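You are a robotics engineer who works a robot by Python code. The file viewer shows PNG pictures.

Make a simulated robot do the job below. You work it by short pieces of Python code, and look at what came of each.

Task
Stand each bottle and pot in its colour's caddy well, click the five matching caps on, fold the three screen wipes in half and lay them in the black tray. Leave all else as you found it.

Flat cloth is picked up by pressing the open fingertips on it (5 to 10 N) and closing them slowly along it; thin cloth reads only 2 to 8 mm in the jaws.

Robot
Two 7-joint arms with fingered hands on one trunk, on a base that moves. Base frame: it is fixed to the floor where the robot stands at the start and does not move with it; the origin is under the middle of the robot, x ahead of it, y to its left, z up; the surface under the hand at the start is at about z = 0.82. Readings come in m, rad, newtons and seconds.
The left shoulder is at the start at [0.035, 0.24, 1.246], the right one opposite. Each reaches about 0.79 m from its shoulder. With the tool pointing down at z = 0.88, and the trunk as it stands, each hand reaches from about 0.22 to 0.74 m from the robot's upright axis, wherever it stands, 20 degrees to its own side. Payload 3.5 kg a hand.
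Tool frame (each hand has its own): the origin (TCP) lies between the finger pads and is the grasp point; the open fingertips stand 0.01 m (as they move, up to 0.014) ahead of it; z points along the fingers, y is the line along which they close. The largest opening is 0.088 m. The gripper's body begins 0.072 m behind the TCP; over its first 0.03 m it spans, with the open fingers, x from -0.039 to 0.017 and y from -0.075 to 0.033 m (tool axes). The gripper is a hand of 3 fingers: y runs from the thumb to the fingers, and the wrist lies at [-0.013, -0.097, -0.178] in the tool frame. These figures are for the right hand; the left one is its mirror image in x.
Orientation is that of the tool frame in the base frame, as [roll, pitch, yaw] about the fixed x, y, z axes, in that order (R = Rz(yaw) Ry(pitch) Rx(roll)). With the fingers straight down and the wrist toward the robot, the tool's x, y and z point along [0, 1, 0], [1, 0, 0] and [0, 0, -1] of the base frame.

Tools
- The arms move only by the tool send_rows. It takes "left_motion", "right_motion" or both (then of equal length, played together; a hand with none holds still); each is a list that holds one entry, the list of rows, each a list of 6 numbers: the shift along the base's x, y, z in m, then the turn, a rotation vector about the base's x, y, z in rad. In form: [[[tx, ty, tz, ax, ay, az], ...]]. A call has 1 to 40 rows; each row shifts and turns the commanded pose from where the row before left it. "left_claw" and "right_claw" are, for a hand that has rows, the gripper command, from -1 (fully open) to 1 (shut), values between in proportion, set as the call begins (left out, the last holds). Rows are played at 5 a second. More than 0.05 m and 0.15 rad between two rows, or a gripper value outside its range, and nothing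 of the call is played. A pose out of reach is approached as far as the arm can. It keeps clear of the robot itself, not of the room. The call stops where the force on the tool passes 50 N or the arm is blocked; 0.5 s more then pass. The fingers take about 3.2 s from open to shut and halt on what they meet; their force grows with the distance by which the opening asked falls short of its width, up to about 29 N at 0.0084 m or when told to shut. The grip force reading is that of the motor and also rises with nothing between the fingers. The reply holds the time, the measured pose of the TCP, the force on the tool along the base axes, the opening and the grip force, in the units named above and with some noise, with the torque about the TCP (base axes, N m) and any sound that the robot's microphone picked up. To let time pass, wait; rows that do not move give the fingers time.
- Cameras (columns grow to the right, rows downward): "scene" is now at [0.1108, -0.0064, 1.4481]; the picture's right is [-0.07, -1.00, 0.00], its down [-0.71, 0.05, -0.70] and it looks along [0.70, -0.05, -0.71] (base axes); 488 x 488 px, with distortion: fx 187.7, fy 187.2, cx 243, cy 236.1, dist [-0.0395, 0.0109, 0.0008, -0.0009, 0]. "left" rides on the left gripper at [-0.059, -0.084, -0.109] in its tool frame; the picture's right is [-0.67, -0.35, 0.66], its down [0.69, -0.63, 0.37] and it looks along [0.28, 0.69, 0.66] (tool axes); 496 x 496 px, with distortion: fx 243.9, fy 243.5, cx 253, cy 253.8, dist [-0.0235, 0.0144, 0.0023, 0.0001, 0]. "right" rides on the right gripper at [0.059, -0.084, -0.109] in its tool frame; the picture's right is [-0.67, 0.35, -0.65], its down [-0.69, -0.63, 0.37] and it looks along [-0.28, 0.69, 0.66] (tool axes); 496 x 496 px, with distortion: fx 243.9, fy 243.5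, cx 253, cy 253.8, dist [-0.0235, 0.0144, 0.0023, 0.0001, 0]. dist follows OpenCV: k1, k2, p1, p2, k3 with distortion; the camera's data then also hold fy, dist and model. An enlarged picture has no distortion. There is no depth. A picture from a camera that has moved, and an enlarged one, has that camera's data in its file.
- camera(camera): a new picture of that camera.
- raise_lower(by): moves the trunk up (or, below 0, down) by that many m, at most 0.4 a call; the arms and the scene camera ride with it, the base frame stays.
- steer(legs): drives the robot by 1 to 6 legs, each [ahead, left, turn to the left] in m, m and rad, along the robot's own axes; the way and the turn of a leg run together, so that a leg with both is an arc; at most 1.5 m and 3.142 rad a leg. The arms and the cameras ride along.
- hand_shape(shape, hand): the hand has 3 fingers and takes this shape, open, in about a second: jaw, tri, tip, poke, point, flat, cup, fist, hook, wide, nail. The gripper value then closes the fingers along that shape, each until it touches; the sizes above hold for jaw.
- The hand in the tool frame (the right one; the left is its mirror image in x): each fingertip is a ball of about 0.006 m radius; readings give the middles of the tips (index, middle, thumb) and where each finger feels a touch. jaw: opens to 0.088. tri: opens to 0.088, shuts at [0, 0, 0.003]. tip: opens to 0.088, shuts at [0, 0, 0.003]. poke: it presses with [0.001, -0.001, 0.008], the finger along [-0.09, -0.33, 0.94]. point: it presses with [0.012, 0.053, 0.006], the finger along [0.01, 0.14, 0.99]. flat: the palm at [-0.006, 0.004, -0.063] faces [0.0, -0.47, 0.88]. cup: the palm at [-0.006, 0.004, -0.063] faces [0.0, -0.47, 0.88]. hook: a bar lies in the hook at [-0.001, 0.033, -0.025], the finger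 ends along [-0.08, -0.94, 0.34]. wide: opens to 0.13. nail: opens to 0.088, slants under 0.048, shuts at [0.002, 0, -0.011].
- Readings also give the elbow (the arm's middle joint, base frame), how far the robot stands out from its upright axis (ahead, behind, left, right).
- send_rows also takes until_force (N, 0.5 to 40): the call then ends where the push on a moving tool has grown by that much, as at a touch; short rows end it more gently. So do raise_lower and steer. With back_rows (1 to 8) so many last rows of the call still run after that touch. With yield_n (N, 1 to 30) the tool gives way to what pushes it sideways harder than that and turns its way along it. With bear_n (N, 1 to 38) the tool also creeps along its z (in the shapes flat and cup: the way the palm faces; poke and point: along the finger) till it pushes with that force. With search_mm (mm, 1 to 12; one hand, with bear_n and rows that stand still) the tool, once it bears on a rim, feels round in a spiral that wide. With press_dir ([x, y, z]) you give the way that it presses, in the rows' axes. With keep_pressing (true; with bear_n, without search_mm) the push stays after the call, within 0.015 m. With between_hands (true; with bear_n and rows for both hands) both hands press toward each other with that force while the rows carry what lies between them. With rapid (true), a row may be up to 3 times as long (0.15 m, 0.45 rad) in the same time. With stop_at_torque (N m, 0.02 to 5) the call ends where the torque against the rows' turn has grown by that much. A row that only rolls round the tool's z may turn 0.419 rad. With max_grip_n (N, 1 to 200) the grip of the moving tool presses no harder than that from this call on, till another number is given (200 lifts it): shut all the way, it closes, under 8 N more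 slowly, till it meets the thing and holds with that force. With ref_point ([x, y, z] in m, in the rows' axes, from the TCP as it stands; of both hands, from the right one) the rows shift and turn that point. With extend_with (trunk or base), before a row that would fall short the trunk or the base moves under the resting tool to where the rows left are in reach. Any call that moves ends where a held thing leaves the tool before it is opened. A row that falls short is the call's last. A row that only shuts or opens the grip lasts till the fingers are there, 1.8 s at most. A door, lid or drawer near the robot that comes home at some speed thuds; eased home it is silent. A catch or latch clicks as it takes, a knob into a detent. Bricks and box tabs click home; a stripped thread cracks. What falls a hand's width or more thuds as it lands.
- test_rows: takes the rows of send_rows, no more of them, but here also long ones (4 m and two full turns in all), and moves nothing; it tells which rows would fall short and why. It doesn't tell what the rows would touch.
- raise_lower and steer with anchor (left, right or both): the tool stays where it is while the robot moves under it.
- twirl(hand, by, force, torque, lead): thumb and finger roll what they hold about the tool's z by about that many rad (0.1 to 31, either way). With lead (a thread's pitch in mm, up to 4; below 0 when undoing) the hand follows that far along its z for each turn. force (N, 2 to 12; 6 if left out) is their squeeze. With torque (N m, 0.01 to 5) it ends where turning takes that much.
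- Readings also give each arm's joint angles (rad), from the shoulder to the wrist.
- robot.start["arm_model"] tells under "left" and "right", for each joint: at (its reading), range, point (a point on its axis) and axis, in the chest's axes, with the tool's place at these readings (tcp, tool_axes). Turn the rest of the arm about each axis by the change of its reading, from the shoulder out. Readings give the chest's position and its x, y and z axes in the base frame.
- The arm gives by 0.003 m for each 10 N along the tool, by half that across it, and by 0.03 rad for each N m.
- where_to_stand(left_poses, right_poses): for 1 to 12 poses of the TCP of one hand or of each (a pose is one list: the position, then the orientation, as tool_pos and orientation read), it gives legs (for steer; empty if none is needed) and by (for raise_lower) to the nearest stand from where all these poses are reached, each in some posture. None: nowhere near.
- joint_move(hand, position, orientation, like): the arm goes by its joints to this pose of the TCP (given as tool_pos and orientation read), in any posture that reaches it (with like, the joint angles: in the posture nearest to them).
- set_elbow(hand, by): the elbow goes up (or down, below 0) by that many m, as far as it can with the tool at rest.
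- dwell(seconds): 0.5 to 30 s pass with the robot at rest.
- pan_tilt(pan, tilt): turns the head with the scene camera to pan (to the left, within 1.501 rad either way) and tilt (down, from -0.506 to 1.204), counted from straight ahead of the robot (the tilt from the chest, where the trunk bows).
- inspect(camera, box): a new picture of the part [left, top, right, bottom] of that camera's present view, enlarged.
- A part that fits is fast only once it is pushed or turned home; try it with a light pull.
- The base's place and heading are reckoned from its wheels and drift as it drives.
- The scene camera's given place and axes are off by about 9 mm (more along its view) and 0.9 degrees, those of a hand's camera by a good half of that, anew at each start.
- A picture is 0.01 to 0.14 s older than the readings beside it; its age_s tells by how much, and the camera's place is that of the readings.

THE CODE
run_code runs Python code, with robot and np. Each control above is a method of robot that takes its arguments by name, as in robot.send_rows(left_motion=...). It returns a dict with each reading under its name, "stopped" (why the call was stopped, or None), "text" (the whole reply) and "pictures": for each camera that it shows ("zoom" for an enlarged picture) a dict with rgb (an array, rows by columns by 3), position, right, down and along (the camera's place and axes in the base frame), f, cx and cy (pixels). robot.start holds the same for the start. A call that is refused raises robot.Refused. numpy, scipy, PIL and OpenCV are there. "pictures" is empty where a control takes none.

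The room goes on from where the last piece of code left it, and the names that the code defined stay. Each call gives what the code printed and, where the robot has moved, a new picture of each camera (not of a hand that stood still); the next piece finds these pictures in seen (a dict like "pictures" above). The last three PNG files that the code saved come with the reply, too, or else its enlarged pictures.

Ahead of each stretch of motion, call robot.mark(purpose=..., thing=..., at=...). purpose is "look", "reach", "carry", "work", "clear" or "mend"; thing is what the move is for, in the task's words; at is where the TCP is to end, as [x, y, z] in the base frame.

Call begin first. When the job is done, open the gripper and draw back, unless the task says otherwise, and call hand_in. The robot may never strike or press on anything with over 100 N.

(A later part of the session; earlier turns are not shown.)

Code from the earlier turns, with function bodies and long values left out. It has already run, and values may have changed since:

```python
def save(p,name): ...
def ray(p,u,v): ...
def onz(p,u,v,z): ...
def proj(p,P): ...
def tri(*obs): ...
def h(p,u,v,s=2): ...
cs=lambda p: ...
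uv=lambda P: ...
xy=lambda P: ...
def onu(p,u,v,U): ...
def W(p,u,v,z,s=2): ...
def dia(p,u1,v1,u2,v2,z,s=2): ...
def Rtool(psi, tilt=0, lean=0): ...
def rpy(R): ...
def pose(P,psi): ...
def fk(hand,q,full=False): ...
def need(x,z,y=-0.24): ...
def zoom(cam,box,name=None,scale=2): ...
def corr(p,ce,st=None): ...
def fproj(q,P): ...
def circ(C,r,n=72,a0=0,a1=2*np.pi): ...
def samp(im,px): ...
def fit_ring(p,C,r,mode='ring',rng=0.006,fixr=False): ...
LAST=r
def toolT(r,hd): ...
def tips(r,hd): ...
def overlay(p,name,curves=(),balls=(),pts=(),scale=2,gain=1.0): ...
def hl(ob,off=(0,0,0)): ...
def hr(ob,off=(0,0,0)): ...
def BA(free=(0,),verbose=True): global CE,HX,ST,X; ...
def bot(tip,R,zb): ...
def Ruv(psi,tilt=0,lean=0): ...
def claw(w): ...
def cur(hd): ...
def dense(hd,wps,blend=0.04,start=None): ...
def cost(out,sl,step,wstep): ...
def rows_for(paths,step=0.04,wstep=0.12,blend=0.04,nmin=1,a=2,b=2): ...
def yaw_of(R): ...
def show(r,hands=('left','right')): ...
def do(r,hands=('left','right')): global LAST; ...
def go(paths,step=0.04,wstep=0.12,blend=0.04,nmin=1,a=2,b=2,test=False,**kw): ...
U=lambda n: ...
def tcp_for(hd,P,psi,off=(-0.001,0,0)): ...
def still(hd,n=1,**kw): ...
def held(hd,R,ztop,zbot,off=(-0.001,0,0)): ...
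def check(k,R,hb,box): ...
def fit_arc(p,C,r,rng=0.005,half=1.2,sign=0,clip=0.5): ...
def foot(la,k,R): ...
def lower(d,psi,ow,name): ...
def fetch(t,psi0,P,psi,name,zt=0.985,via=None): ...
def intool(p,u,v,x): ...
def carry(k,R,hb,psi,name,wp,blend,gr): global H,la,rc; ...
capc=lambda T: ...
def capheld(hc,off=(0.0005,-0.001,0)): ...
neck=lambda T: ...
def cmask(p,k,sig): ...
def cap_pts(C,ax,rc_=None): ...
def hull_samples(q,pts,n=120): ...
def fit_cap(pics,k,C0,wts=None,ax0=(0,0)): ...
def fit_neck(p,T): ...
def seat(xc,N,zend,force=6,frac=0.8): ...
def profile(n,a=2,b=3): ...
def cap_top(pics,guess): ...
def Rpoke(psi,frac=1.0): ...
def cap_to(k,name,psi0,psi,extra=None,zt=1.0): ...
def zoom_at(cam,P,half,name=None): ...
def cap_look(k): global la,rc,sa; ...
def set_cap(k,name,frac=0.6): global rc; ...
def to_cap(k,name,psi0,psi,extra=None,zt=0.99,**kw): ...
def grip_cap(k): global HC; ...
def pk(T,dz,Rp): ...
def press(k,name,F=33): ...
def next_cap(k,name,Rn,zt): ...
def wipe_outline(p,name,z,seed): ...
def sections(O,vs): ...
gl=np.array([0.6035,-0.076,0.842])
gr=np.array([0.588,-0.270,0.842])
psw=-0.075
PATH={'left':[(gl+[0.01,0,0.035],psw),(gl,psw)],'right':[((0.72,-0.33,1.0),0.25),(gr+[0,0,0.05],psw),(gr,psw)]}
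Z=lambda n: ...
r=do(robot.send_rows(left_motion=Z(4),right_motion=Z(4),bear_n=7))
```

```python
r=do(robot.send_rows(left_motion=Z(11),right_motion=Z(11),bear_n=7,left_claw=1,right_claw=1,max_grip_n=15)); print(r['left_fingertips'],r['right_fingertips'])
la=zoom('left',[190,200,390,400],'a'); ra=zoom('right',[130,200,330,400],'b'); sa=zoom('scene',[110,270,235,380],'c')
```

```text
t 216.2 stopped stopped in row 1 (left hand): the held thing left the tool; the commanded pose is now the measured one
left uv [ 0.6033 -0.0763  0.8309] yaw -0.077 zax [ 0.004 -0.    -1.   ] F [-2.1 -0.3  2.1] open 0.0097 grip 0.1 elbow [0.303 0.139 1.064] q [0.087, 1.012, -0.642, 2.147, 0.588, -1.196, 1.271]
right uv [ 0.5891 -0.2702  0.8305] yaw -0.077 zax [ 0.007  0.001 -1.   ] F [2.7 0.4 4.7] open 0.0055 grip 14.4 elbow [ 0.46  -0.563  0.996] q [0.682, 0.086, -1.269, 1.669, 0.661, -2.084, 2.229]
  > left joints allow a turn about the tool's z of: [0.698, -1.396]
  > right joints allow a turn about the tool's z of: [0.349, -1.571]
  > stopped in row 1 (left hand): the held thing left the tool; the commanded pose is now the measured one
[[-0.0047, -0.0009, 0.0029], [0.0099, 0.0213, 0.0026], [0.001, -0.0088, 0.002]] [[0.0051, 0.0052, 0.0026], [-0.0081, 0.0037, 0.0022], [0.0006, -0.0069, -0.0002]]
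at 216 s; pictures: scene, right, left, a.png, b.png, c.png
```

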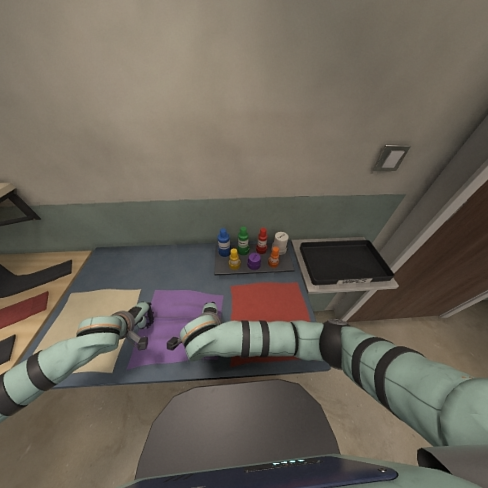

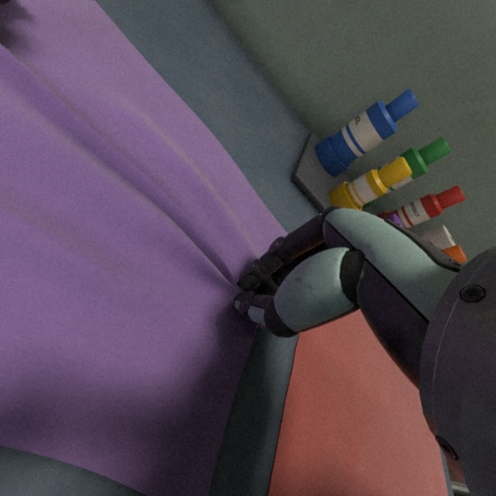

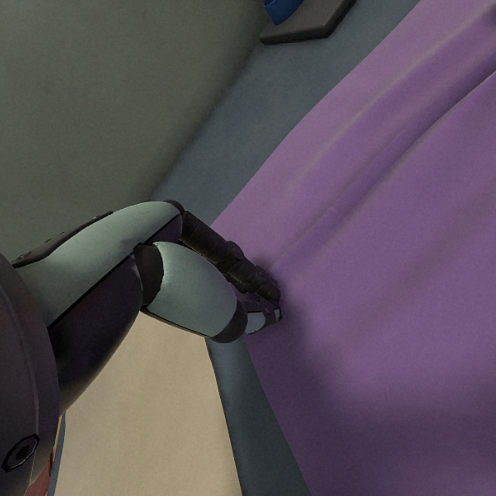

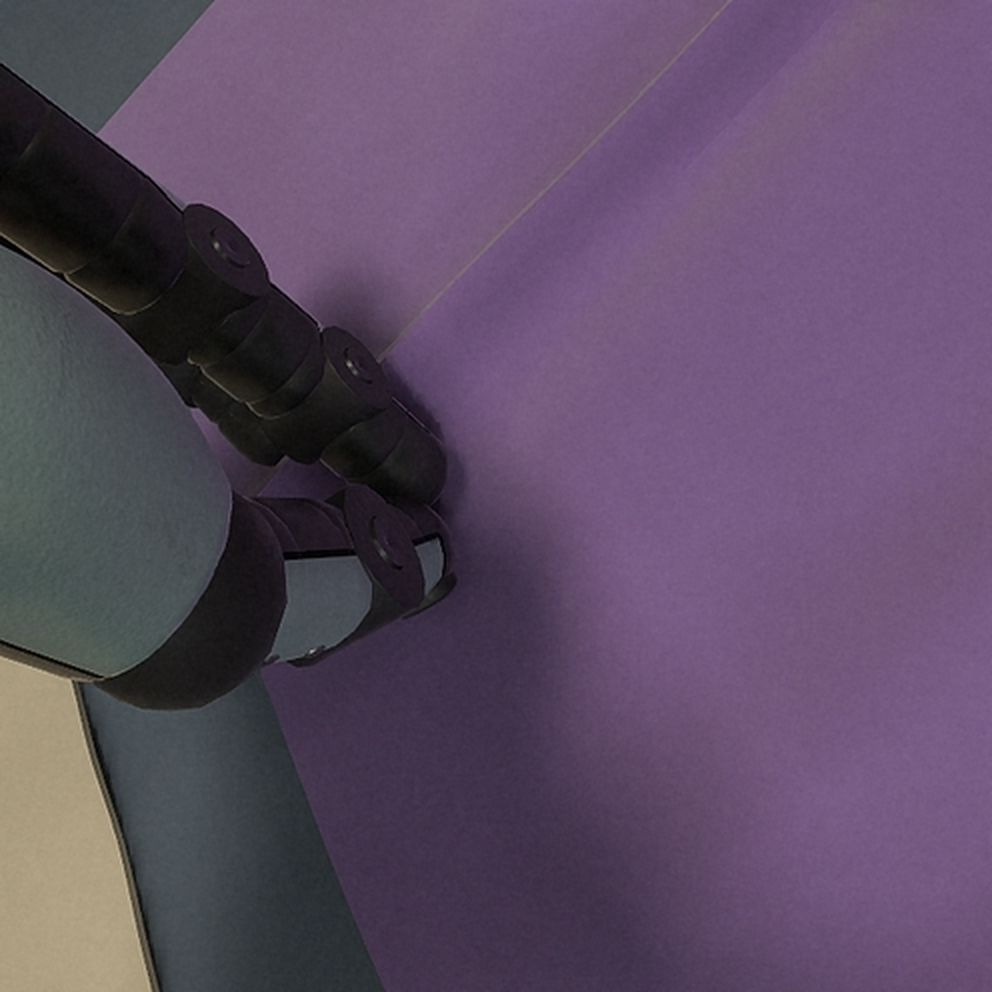

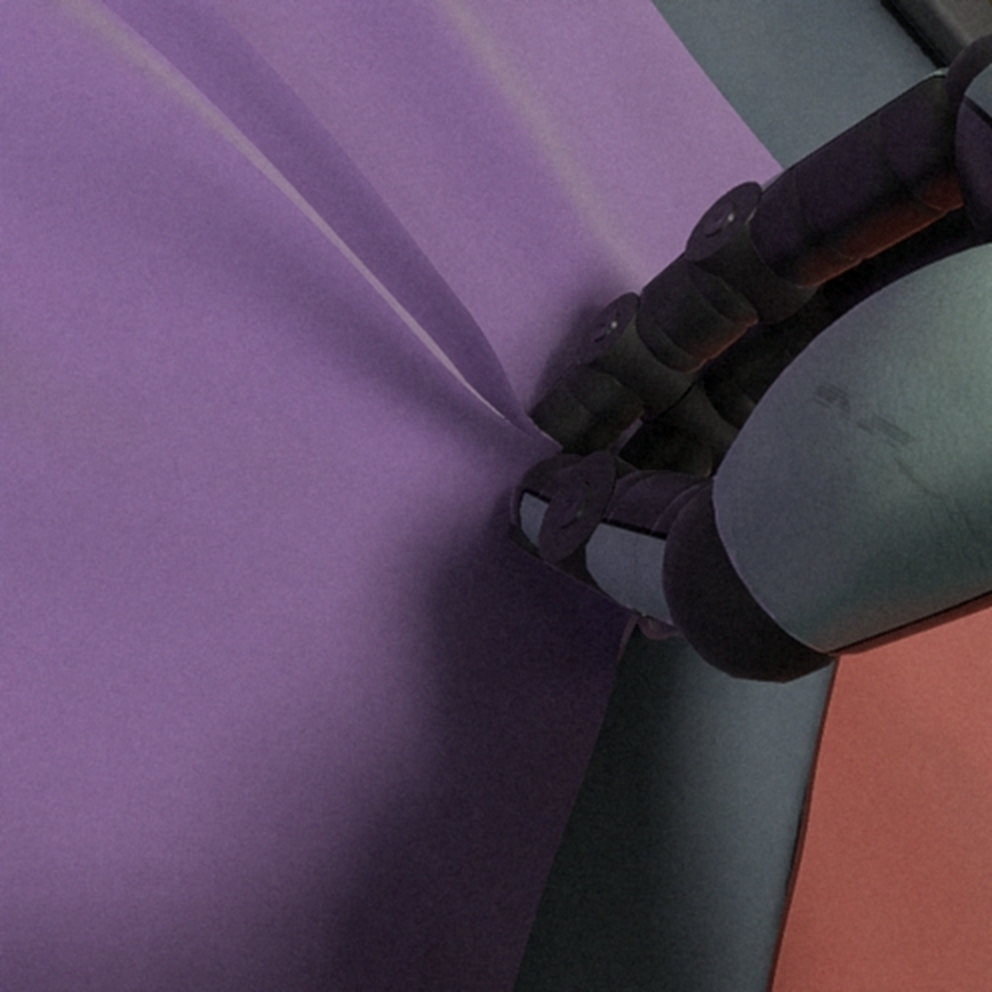

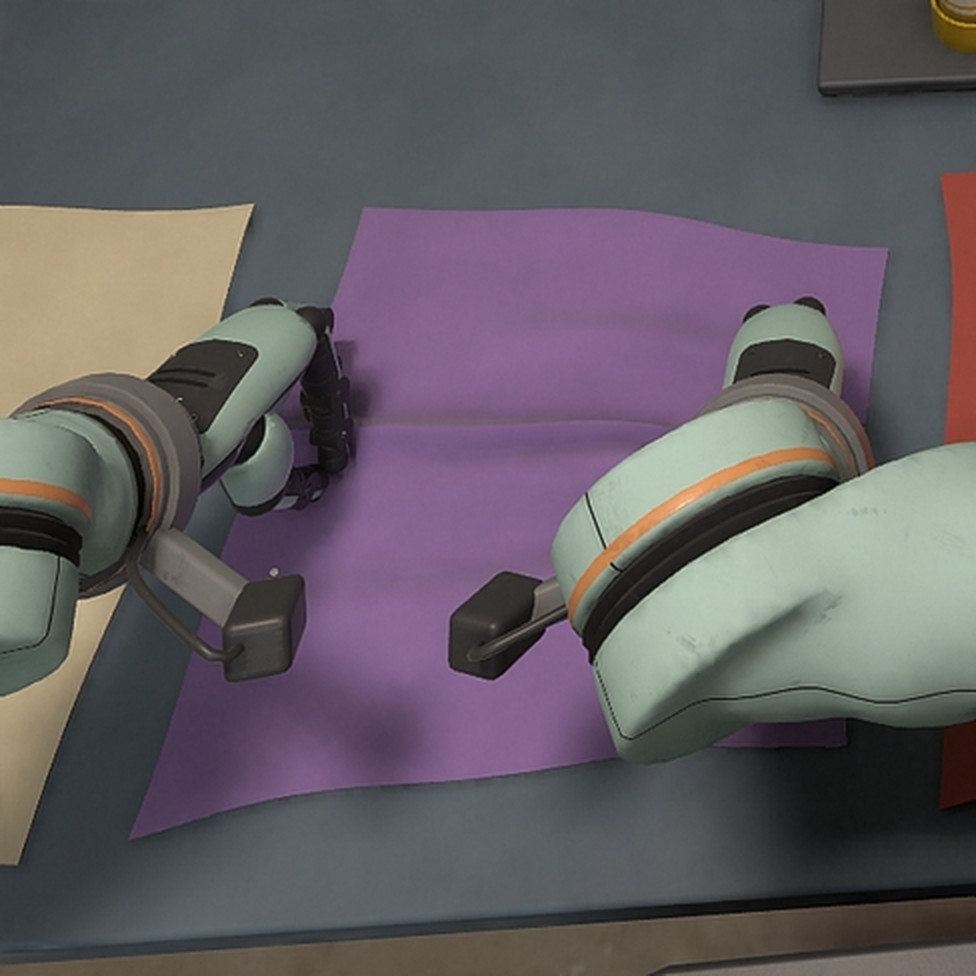

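```python
def Wz(p,u,v,z=0.823,s=2): return uv(onz(cs(p),*h(p,u,v,s)[1:],z))
for n,(u,v) in dict(fl=(363,208),f1=(430,210),f2=(640,211),f3=(780,240),fr=(888,249),nl=(130,838),n1=(250,802),n2=(440,781),n3=(600,760),nr=(846,746),ridge=(420,427),ridge2=(640,422)).items(): print(n,Wz(sa,u,v))
print(r['text'])
```

```text
fl [ 0.7191 -0.0612  0.823 ]
f1 [ 0.7159 -0.0928  0.823 ]
f2 [ 0.7085 -0.1911  0.823 ]
f3 [ 0.6891 -0.2574  0.823 ]
fr [ 0.6811 -0.3072  0.823 ]
nl [ 0.4777 -0.0441  0.823 ]
n1 [ 0.4854 -0.0825  0.823 ]
n2 [ 0.487  -0.1481  0.823 ]
n3 [ 0.4893 -0.2041  0.823 ]
nr [ 0.4873 -0.2925  0.823 ]
ridge [ 0.6142 -0.1117  0.823 ]
ridge2 [ 0.6098 -0.2034  0.823 ]
t: 216.2
left_tool_pos: [0.6077, 0.0221, 0.8309]
left_orientation: [3.138, 0.0, 1.656]
left_wrist_force: [-2.0, -0.6, 2.1]
left_ft_torque: [0.07, -0.13, 0.01]
left_opening: 0.0097
left_gripper_force: 0.1
left_shape: jaw
left_fingertips: [[-0.0047, -0.0009, 0.0029], [0.0099, 0.0213, 0.0026], [0.001, -0.0088, 0.002]]
left_joint angles: [0.087, 1.012, -0.642, 2.147, 0.588, -1.196, 1.271]
left_elbow: [0.277, 0.186, 1.064]
right_tool_pos: [0.625, -0.1715, 0.8305]
right_orientation: [3.135, -0.002, 1.656]
right_wrist_force: [2.6, 0.8, 4.7]
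right_ft_torque: [0.14, 0.2, 0.03]
right_opening: 0.0055
right_gripper_force: 14.4
right_shape: jaw
right_fingertips: [[0.0051, 0.0052, 0.0026], [-0.0081, 0.0037, 0.0022], [0.0006, -0.0069, -0.0002]]
right_joint angles: [0.682, 0.086, -1.269, 1.669, 0.661, -2.084, 2.229]
right_elbow: [0.545, -0.481, 0.996]
left joints allow a turn about the tool's z of: [0.698, -1.396]
right joints allow a turn about the tool's z of: [0.349, -1.571]
trunk travel left (down, up): [-0.314, 0.14]
robot x, y, heading: [0.2906, -0.3034, 0.163]
stands out: [0.41, 0.26, 0.56, 0.3]
chest position: [0.2843, -0.3033, 1.2389]
chest axes: [[0.9845, 0.1668, -0.0549], [-0.1671, 0.9859, -0.0014], [0.0539, 0.0105, 0.9985]]
head pan, tilt: [-0.072, 0.74]
stopped in row 1 (left hand): the held thing left the tool; the commanded pose is now the measured one
at 216 s; pictures: none, as the robot has not moved
```

```python
robot.mark(purpose='mend',thing='purple wipe',at=xy((0.601,-0.086,0.83)).tolist())
Rl=Ruv(psw,tilt=0.015)
go({'left':[((0.603,-0.078,0.842),Rl),((0.601,-0.086,0.842),Rl),((0.601,-0.086,0.831),Rl)]},nmin=8,a=0,b=1,blend=0.004,left_claw=claw(0.048),max_grip_n=200)
r=do(robot.send_rows(left_motion=Z(5),bear_n=7),['left']); print(r['left_fingertips'])
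la=zoom('left',[210,230,340,380],'a')
```

```text
t 218.3 stopped None
left uv [ 0.6016 -0.0862  0.8309] yaw -0.078 zax [ 0.009 -0.001 -1.   ] F [-0.6 -0.9  2.7] open 0.0486 grip 0.0 elbow [0.304 0.134 1.057] q [0.086, 0.983, -0.649, 2.157, 0.567, -1.225, 1.283]
  > left joints allow a turn about the tool's z of: [0.873, -1.222]
t 219.8 stopped None
left uv [ 0.6007 -0.0862  0.8311] yaw -0.077 zax [ 0.01  -0.003 -1.   ] F [-3.9 -0.6  7.8] open 0.0443 grip 5.3 elbow [0.303 0.134 1.057] q [0.082, 0.983, -0.648, 2.159, 0.565, -1.222, 1.283]
  > left_mean force: [-1.0, -0.95, 7.21]
  > right_mean force: [2.81, 1.57, 8.34]
  > left joints allow a turn about the tool's z of: [0.873, -1.222]
[[-0.0051, 0.0262, 0.0026], [0.0086, 0.0279, 0.0036], [-0.0006, -0.0299, 0.0038]]
at 220 s; pictures: scene, right, left, a.png
```

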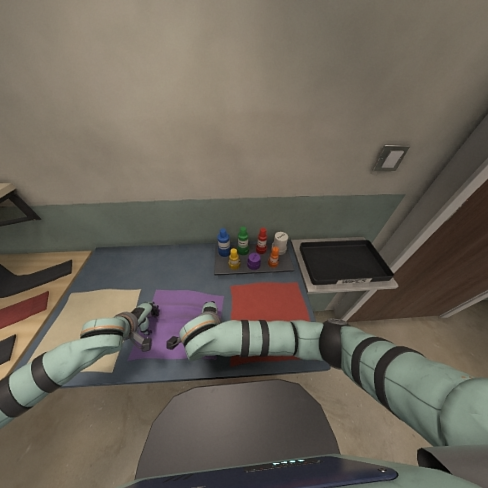

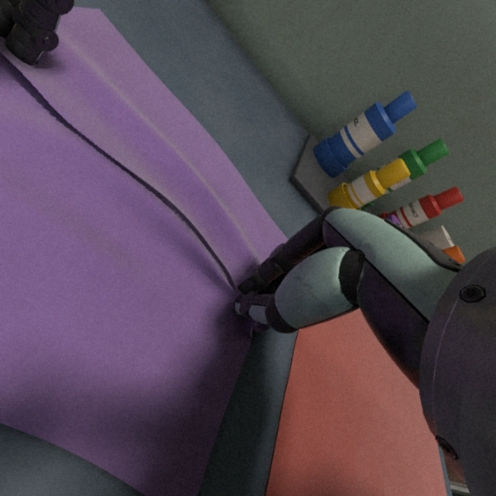

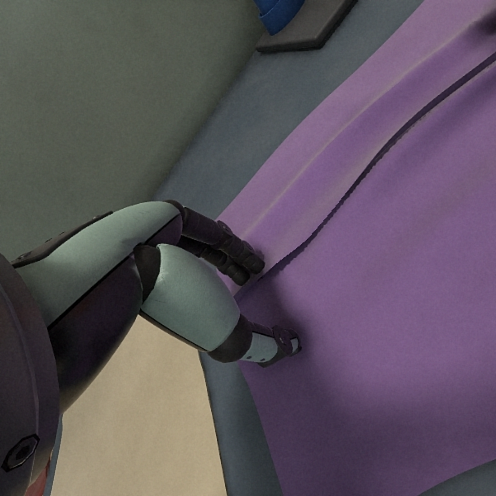

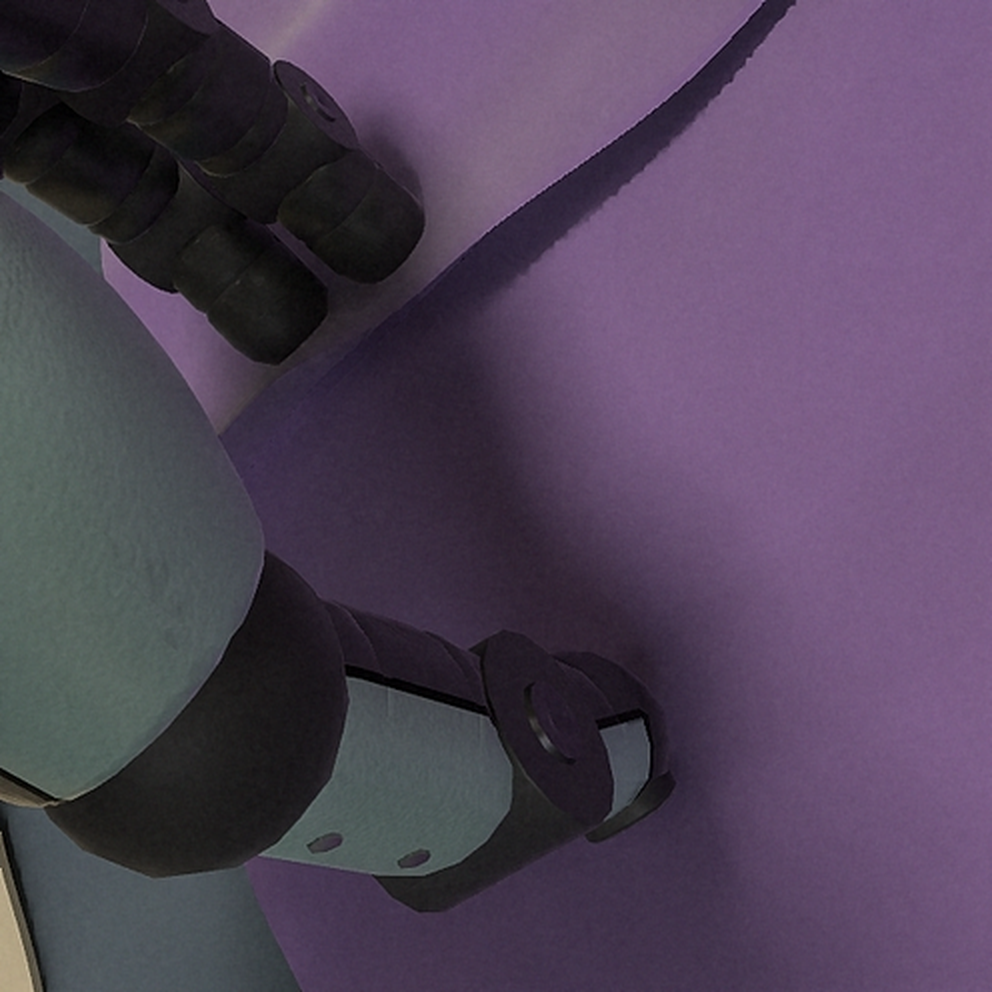

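```python
sa=zoom('scene',[110,270,235,380],'c'); O=wipe_outline(sa,'purple',0.823,(0.68,-0.17))
for v in (-0.07,-0.085,-0.1,-0.13,-0.17,-0.2,-0.27,-0.29):
    s=O[np.abs(O[:,1]-v)<0.004]
    if len(s): print(v,s[:,0].min().round(4),s[:,0].max().round(4))
print({k:LAST[k] for k in ('right_opening','right_gripper_force','right_tool_pos','right_fingertips')})
```

```text
-0.07 0.5015 0.7183
-0.085 0.5022 0.7172
-0.1 0.502 0.7151
-0.13 0.4986 0.712
-0.17 0.4956 0.7102
-0.2 0.4949 0.706
-0.27 0.661 0.6849
-0.29 0.6086 0.6804
{'right_opening': 0.0, 'right_gripper_force': 15.2, 'right_tool_pos': [0.6254, -0.1712, 0.8323], 'right_fingertips': [[0.0019, 0.005, 0.0039], [-0.0099, 0.001, 0.0034], [-0.0008, -0.0066, 0.0029]]}
at 220 s; pictures: c.png
```

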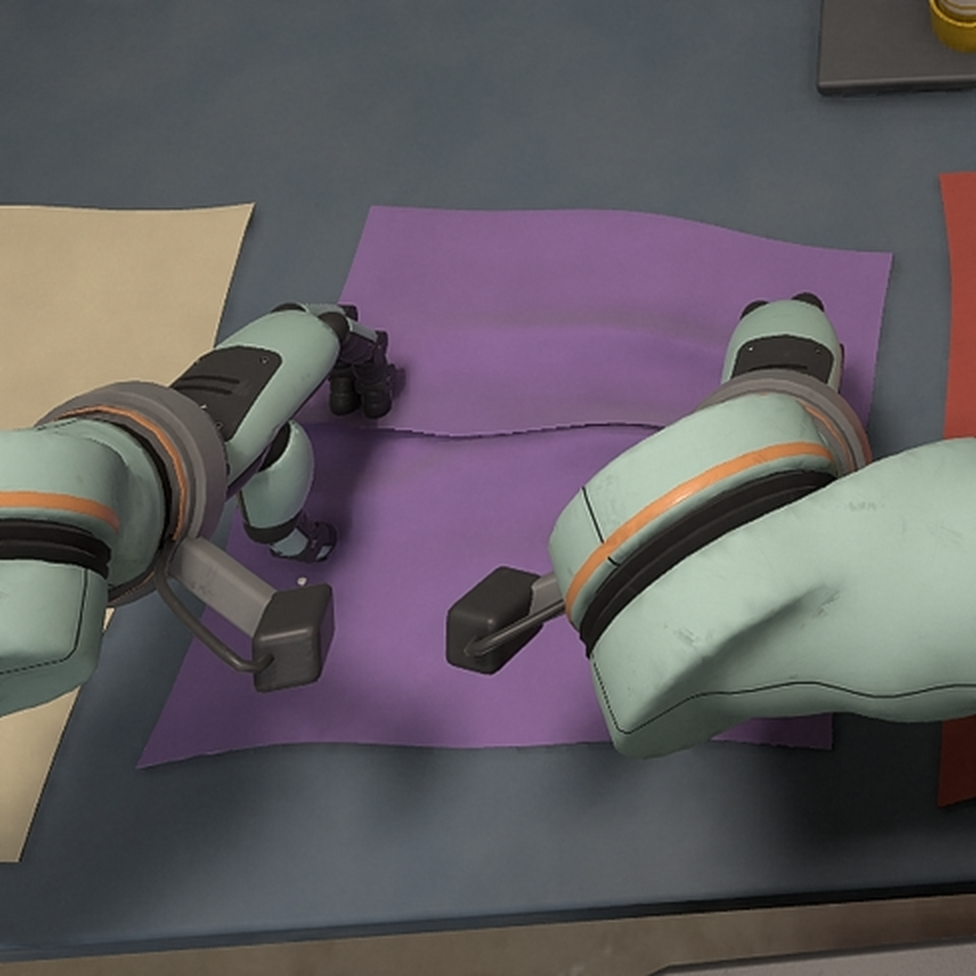

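```python
go({'left':[((0.601,-0.086,0.840),Rl),((0.610,-0.089,0.840),Rl),((0.610,-0.089,0.8315),Rl)]},nmin=5,a=0,b=1,blend=0.003,left_claw=claw(0.034))
r=do(robot.send_rows(left_motion=Z(4),bear_n=8),['left']); print(r['left_fingertips'])
sa=zoom('scene',[110,270,235,380],'c'); O=wipe_outline(sa,'purple',0.823,(0.68,-0.17))
for v in (-0.075,-0.09,-0.1):
    s=O[np.abs(O[:,1]-v)<0.004]; print(v,s[:,0].min().round(4),s[:,0].max().round(4))
print([uv(t) for t in tips(r,'left')]); la=zoom('left',[210,230,340,380],'a')
```

```text
t 221.7 stopped stopped in row 4 (left hand): the held thing left the tool; the commanded pose is now the measured one
left uv [ 0.6102 -0.0887  0.8362] yaw -0.077 zax [ 0.018  0.001 -1.   ] F [-2.  -1.   0.9] open 0.0334 grip 0.2 elbow [0.309 0.132 1.055] q [0.108, 0.972, -0.644, 2.154, 0.585, -1.246, 1.283]
  > left joints allow a turn about the tool's z of: [0.873, -1.222]
  > stopped in row 4 (left hand): the held thing left the tool; the commanded pose is now the measured one
t 222.8 stopped None
left uv [ 0.6106 -0.0893  0.8311] yaw -0.077 zax [ 0.016  0.001 -1.   ] F [-1.8 -0.5  7.9] open 0.034 grip 0.1 elbow [0.31  0.13  1.053] q [0.11, 0.962, -0.651, 2.135, 0.574, -1.232, 1.274]
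  > left_mean force: [-1.44, -1.11, 2.7]
  > right_mean force: [0.92, 1.0, 3.08]
  > left joints allow a turn about the tool's z of: [0.873, -1.222]
[[-0.0054, 0.023, 0.0029], [0.009, 0.023, 0.0029], [0.0002, -0.0246, 0.0036]]
-0.075 0.5021 0.7181
-0.09 0.5026 0.716
-0.1 0.5023 0.7143
[array([ 0.6331, -0.0965,  0.8285]), array([ 0.6343, -0.0821,  0.8286]), array([ 0.5861, -0.0873,  0.8271])]
at 223 s; pictures: scene, left, c.png, a.png
```

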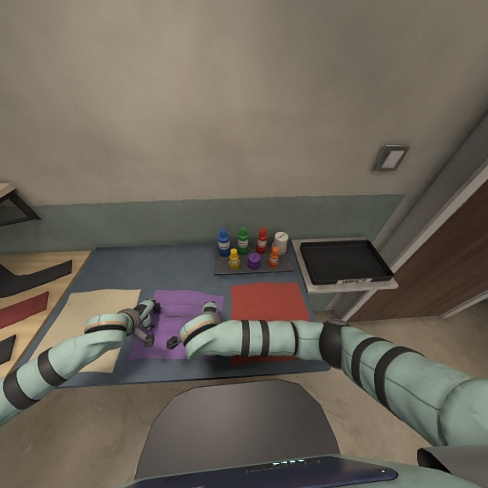

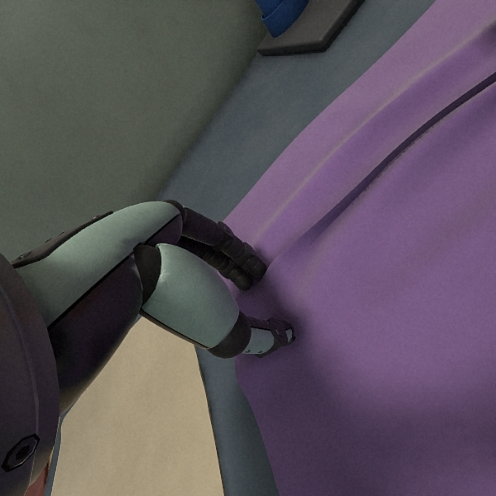

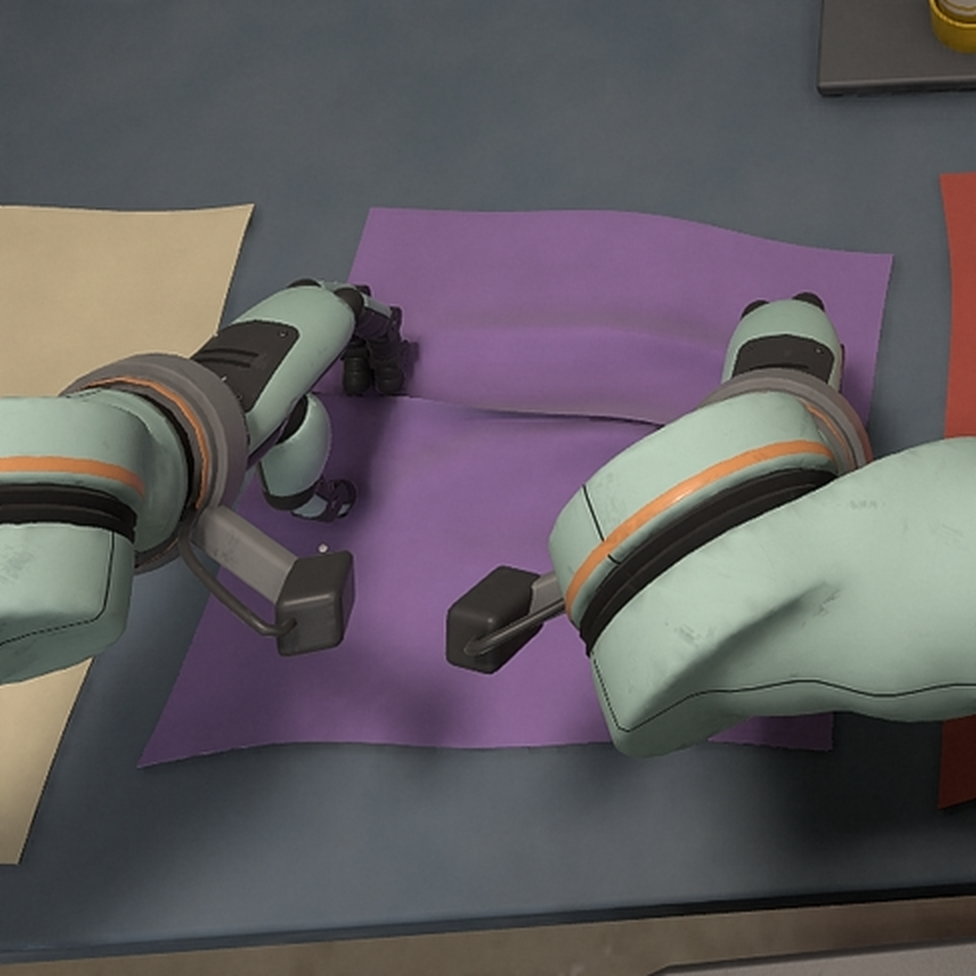

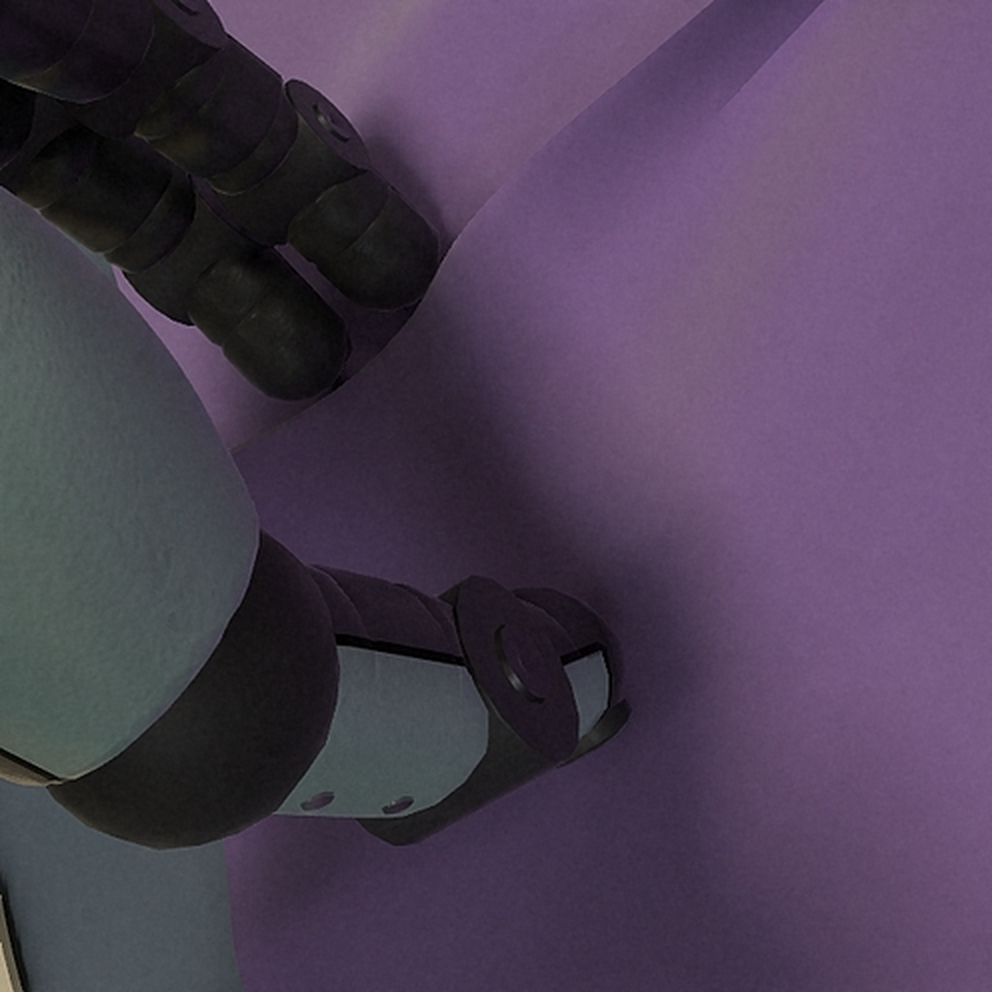

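```python
r=do(robot.send_rows(left_motion=Z(9),bear_n=8,left_claw=1)); print(r['left_fingertips'],r['right_fingertips'])
la=zoom('left',[190,200,390,400],'a'); ra=zoom('right',[130,200,330,400],'b'); sa=zoom('scene',[110,270,235,380],'c')
```

```text
t 226.7 stopped None
left uv [ 0.6106 -0.0892  0.831 ] yaw -0.078 zax [ 0.018  0.001 -1.   ] F [-1.6  0.7  9.5] open 0.0 grip 29.1 elbow [0.309 0.13  1.052] q [0.108, 0.96, -0.649, 2.135, 0.571, -1.23, 1.272]
right uv [ 0.5897 -0.2698  0.8329] yaw -0.077 zax [ 0.007  0.001 -1.   ] F [ 1.  -0.2  2. ] open 0.0 grip 14.8 elbow [ 0.46  -0.562  0.996] q [0.682, 0.084, -1.262, 1.67, 0.668, -2.091, 2.224]
  > left_mean force: [-0.52, -0.79, 8.28]
  > right_mean force: [0.72, 0.07, 2.75]
  > left joints allow a turn about the tool's z of: [0.873, -1.222]
[[-0.0049, -0.0034, 0.0025], [0.0091, -0.0012, 0.0025], [0.0001, -0.0117, 0.0025]] [[0.0019, 0.005, 0.0039], [-0.0099, 0.001, 0.0034], [-0.0008, -0.0066, 0.0029]]
at 227 s; pictures: scene, left, a.png, b.png, c.png
```

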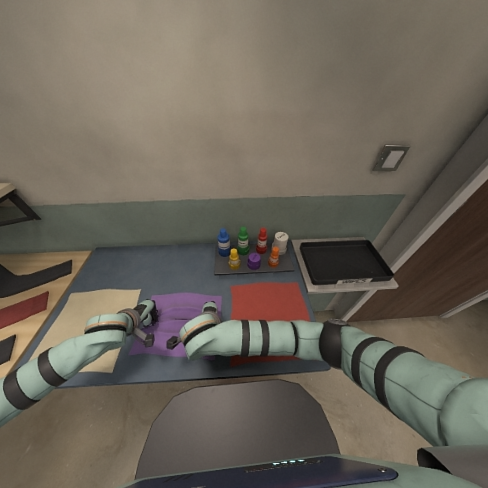

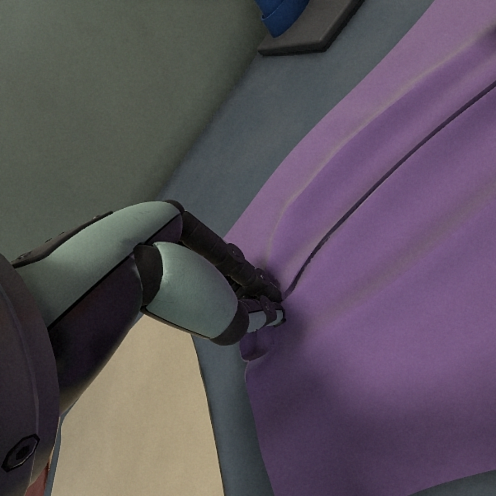

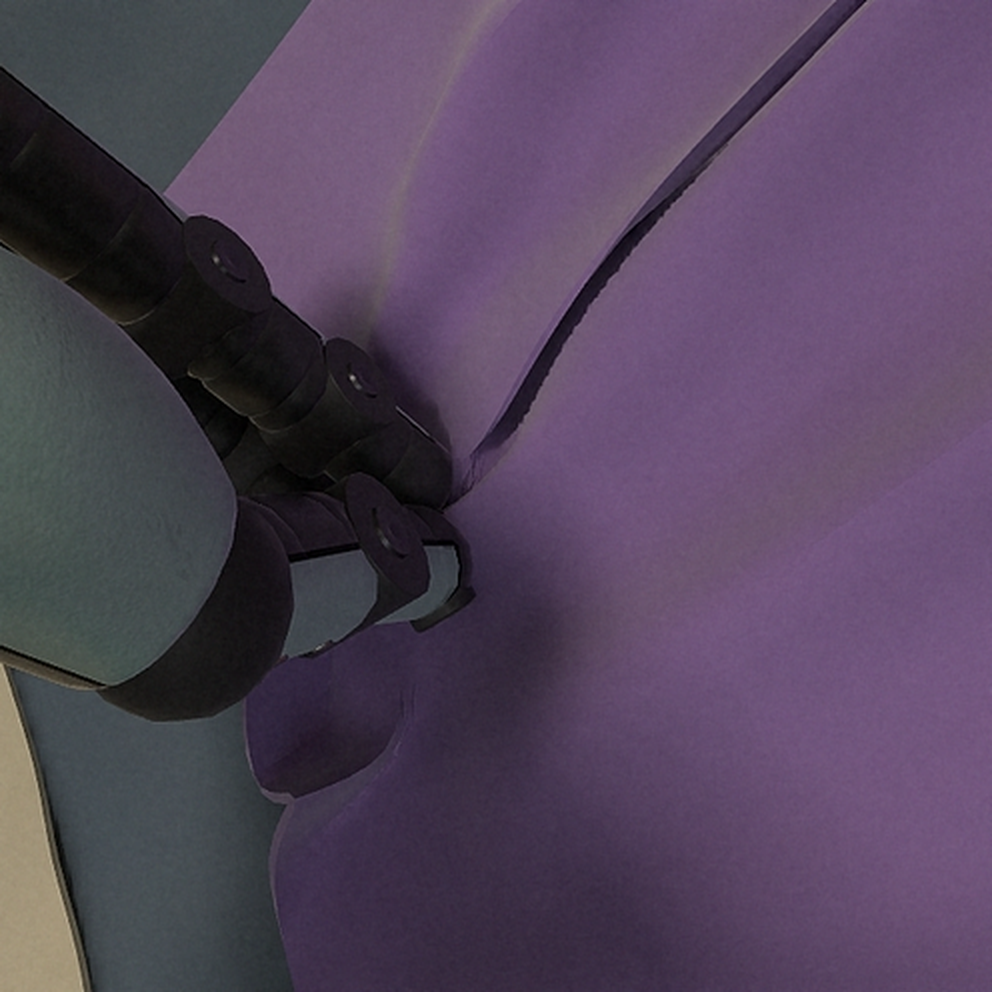

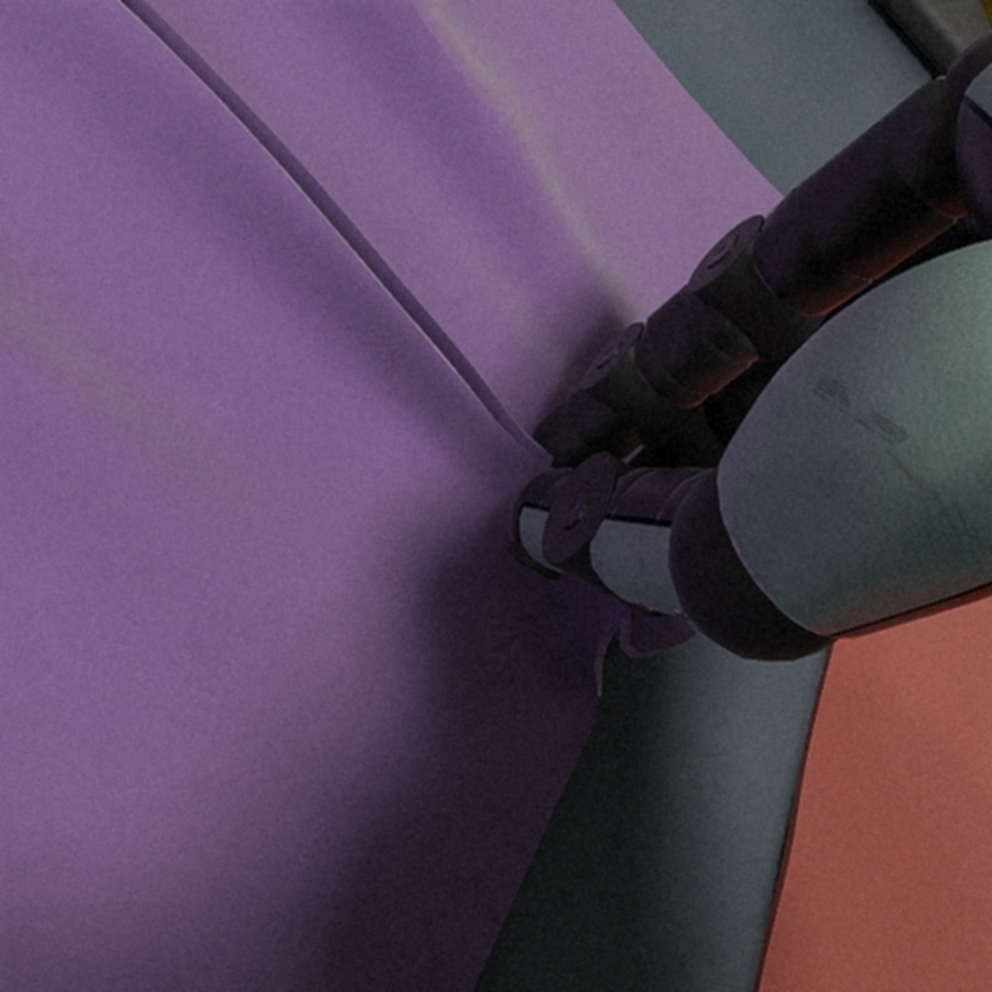

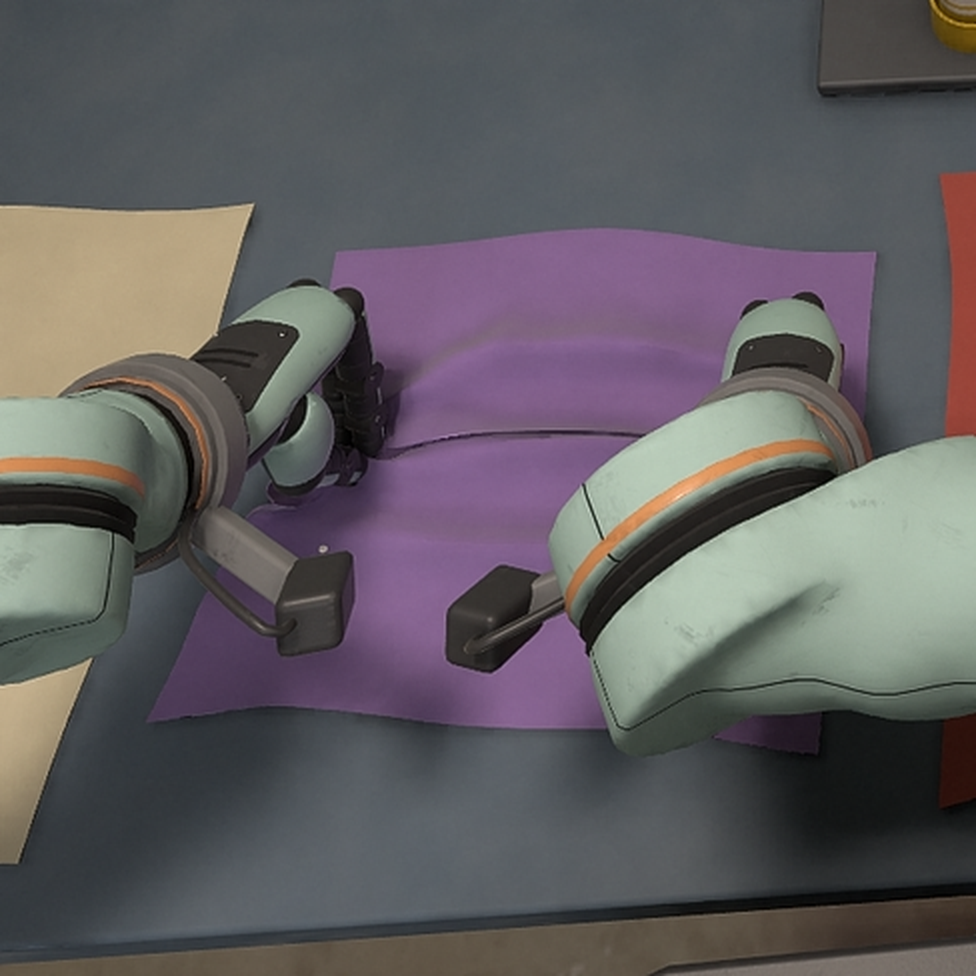

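```python
robot.mark(purpose='work',thing='purple wipe',at=xy((0.60,-0.272,0.885)).tolist())
go({'left':[((0.608,-0.088,0.885),-0.04)],'right':[((0.598,-0.272,0.885),-0.04)]},step=0.015,a=2,b=1)
sa=zoom('scene',[100,255,240,385],'c')
```

```text
t 228.2 stopped None
left uv [ 0.6082 -0.0879  0.8822] yaw -0.042 zax [-0.003  0.004 -1.   ] F [-1.  -2.2 -0.3] open 0.0 grip 29.2 elbow [0.319 0.14  1.069] q [0.141, 1.016, -0.572, 2.278, 0.756, -1.44, 1.368]
right uv [ 0.598  -0.2715  0.8844] yaw -0.040 zax [-0.002  0.002 -1.   ] F [ 0.1  1.  -0.2] open 0.0 grip 14.7 elbow [ 0.465 -0.56   1.   ] q [0.693, 0.079, -1.145, 1.792, 0.782, -2.257, 2.18]
  > left joints allow a turn about the tool's z of: [5.061, -1.222]
  > right joints allow a turn about the tool's z of: [0.349, -5.76]
at 228 s; pictures: scene, right, left, c.png
```

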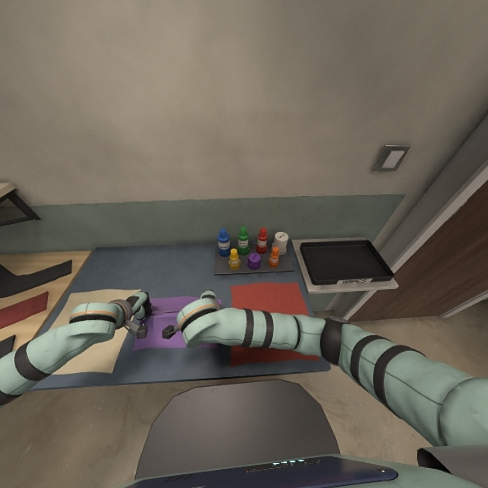

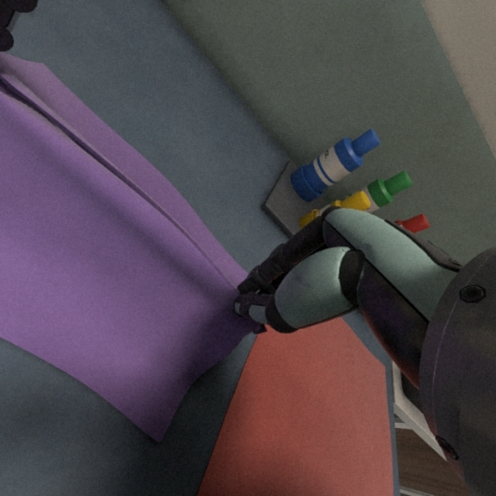

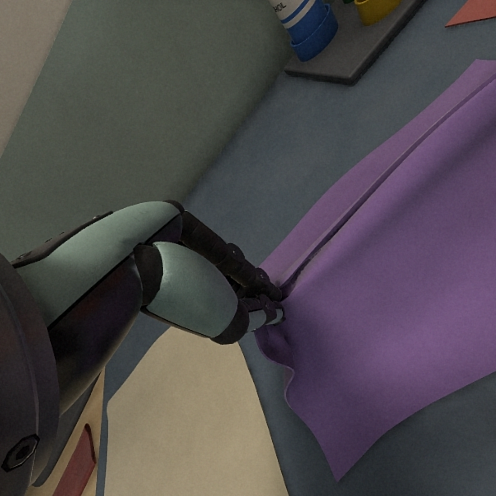

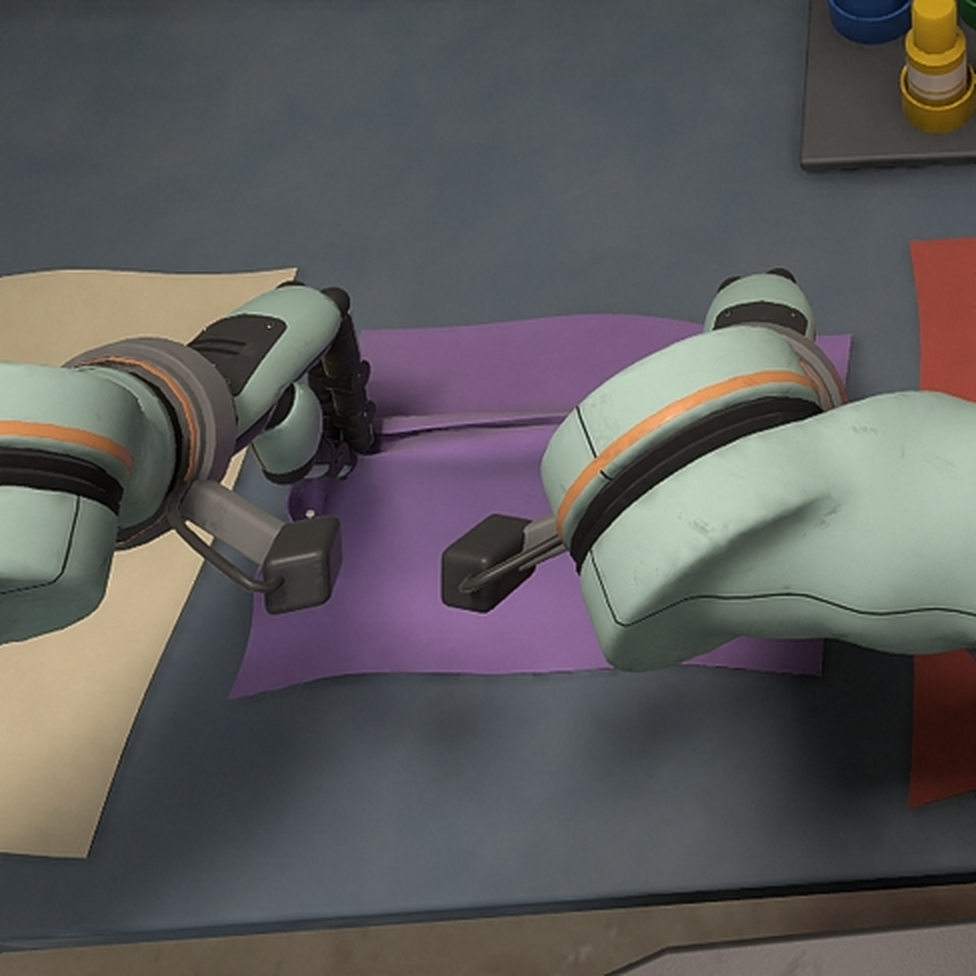

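```python
SEP=0.186
def both(wps,sep=None,**kw):
    sep=sep or SEP
    return go({hd:[((w[0],w[1]+s*sep/2,w[2]),Ruv(0,tilt=w[3] if len(w)>3 else 0)) for w in wps] for hd,s in (('left',1),('right',-1))},**kw)
robot.mark(purpose='carry',thing='purple wipe',at=xy((0.68,-0.55,0.975)).tolist())
both([(0.605,-0.18,0.965),(0.68,-0.455,0.975)],step=0.03,blend=0.03,a=2,b=4)
sa=zoom('scene',[190,240,340,390],'c')
```

```text
t 231.7 stopped None
left uv [ 0.6794 -0.3635  0.9748] yaw 0.002 zax [ 0.004 -0.002 -1.   ] F [-1.1 -4.4 -1.3] open 0.0 grip 29.1 elbow [ 0.513 -0.091  1.047] q [0.864, 0.244, -0.892, 1.888, 1.065, -2.304, 2.014]
right uv [ 0.6801 -0.5501  0.9751] yaw 0.000 zax [ 0.002  0.002 -1.   ] F [-0.2  3.   0.7] open 0.0 grip 14.7 elbow [ 0.419 -0.773  1.046] q [0.469, 0.766, -0.466, 2.222, 1.117, -1.986, 1.525]
  > left joints allow a turn about the tool's z of: [5.585, -0.524]
  > right joints allow a turn about the tool's z of: [0.524, -5.411]
at 232 s; pictures: scene, right, left, c.png
```

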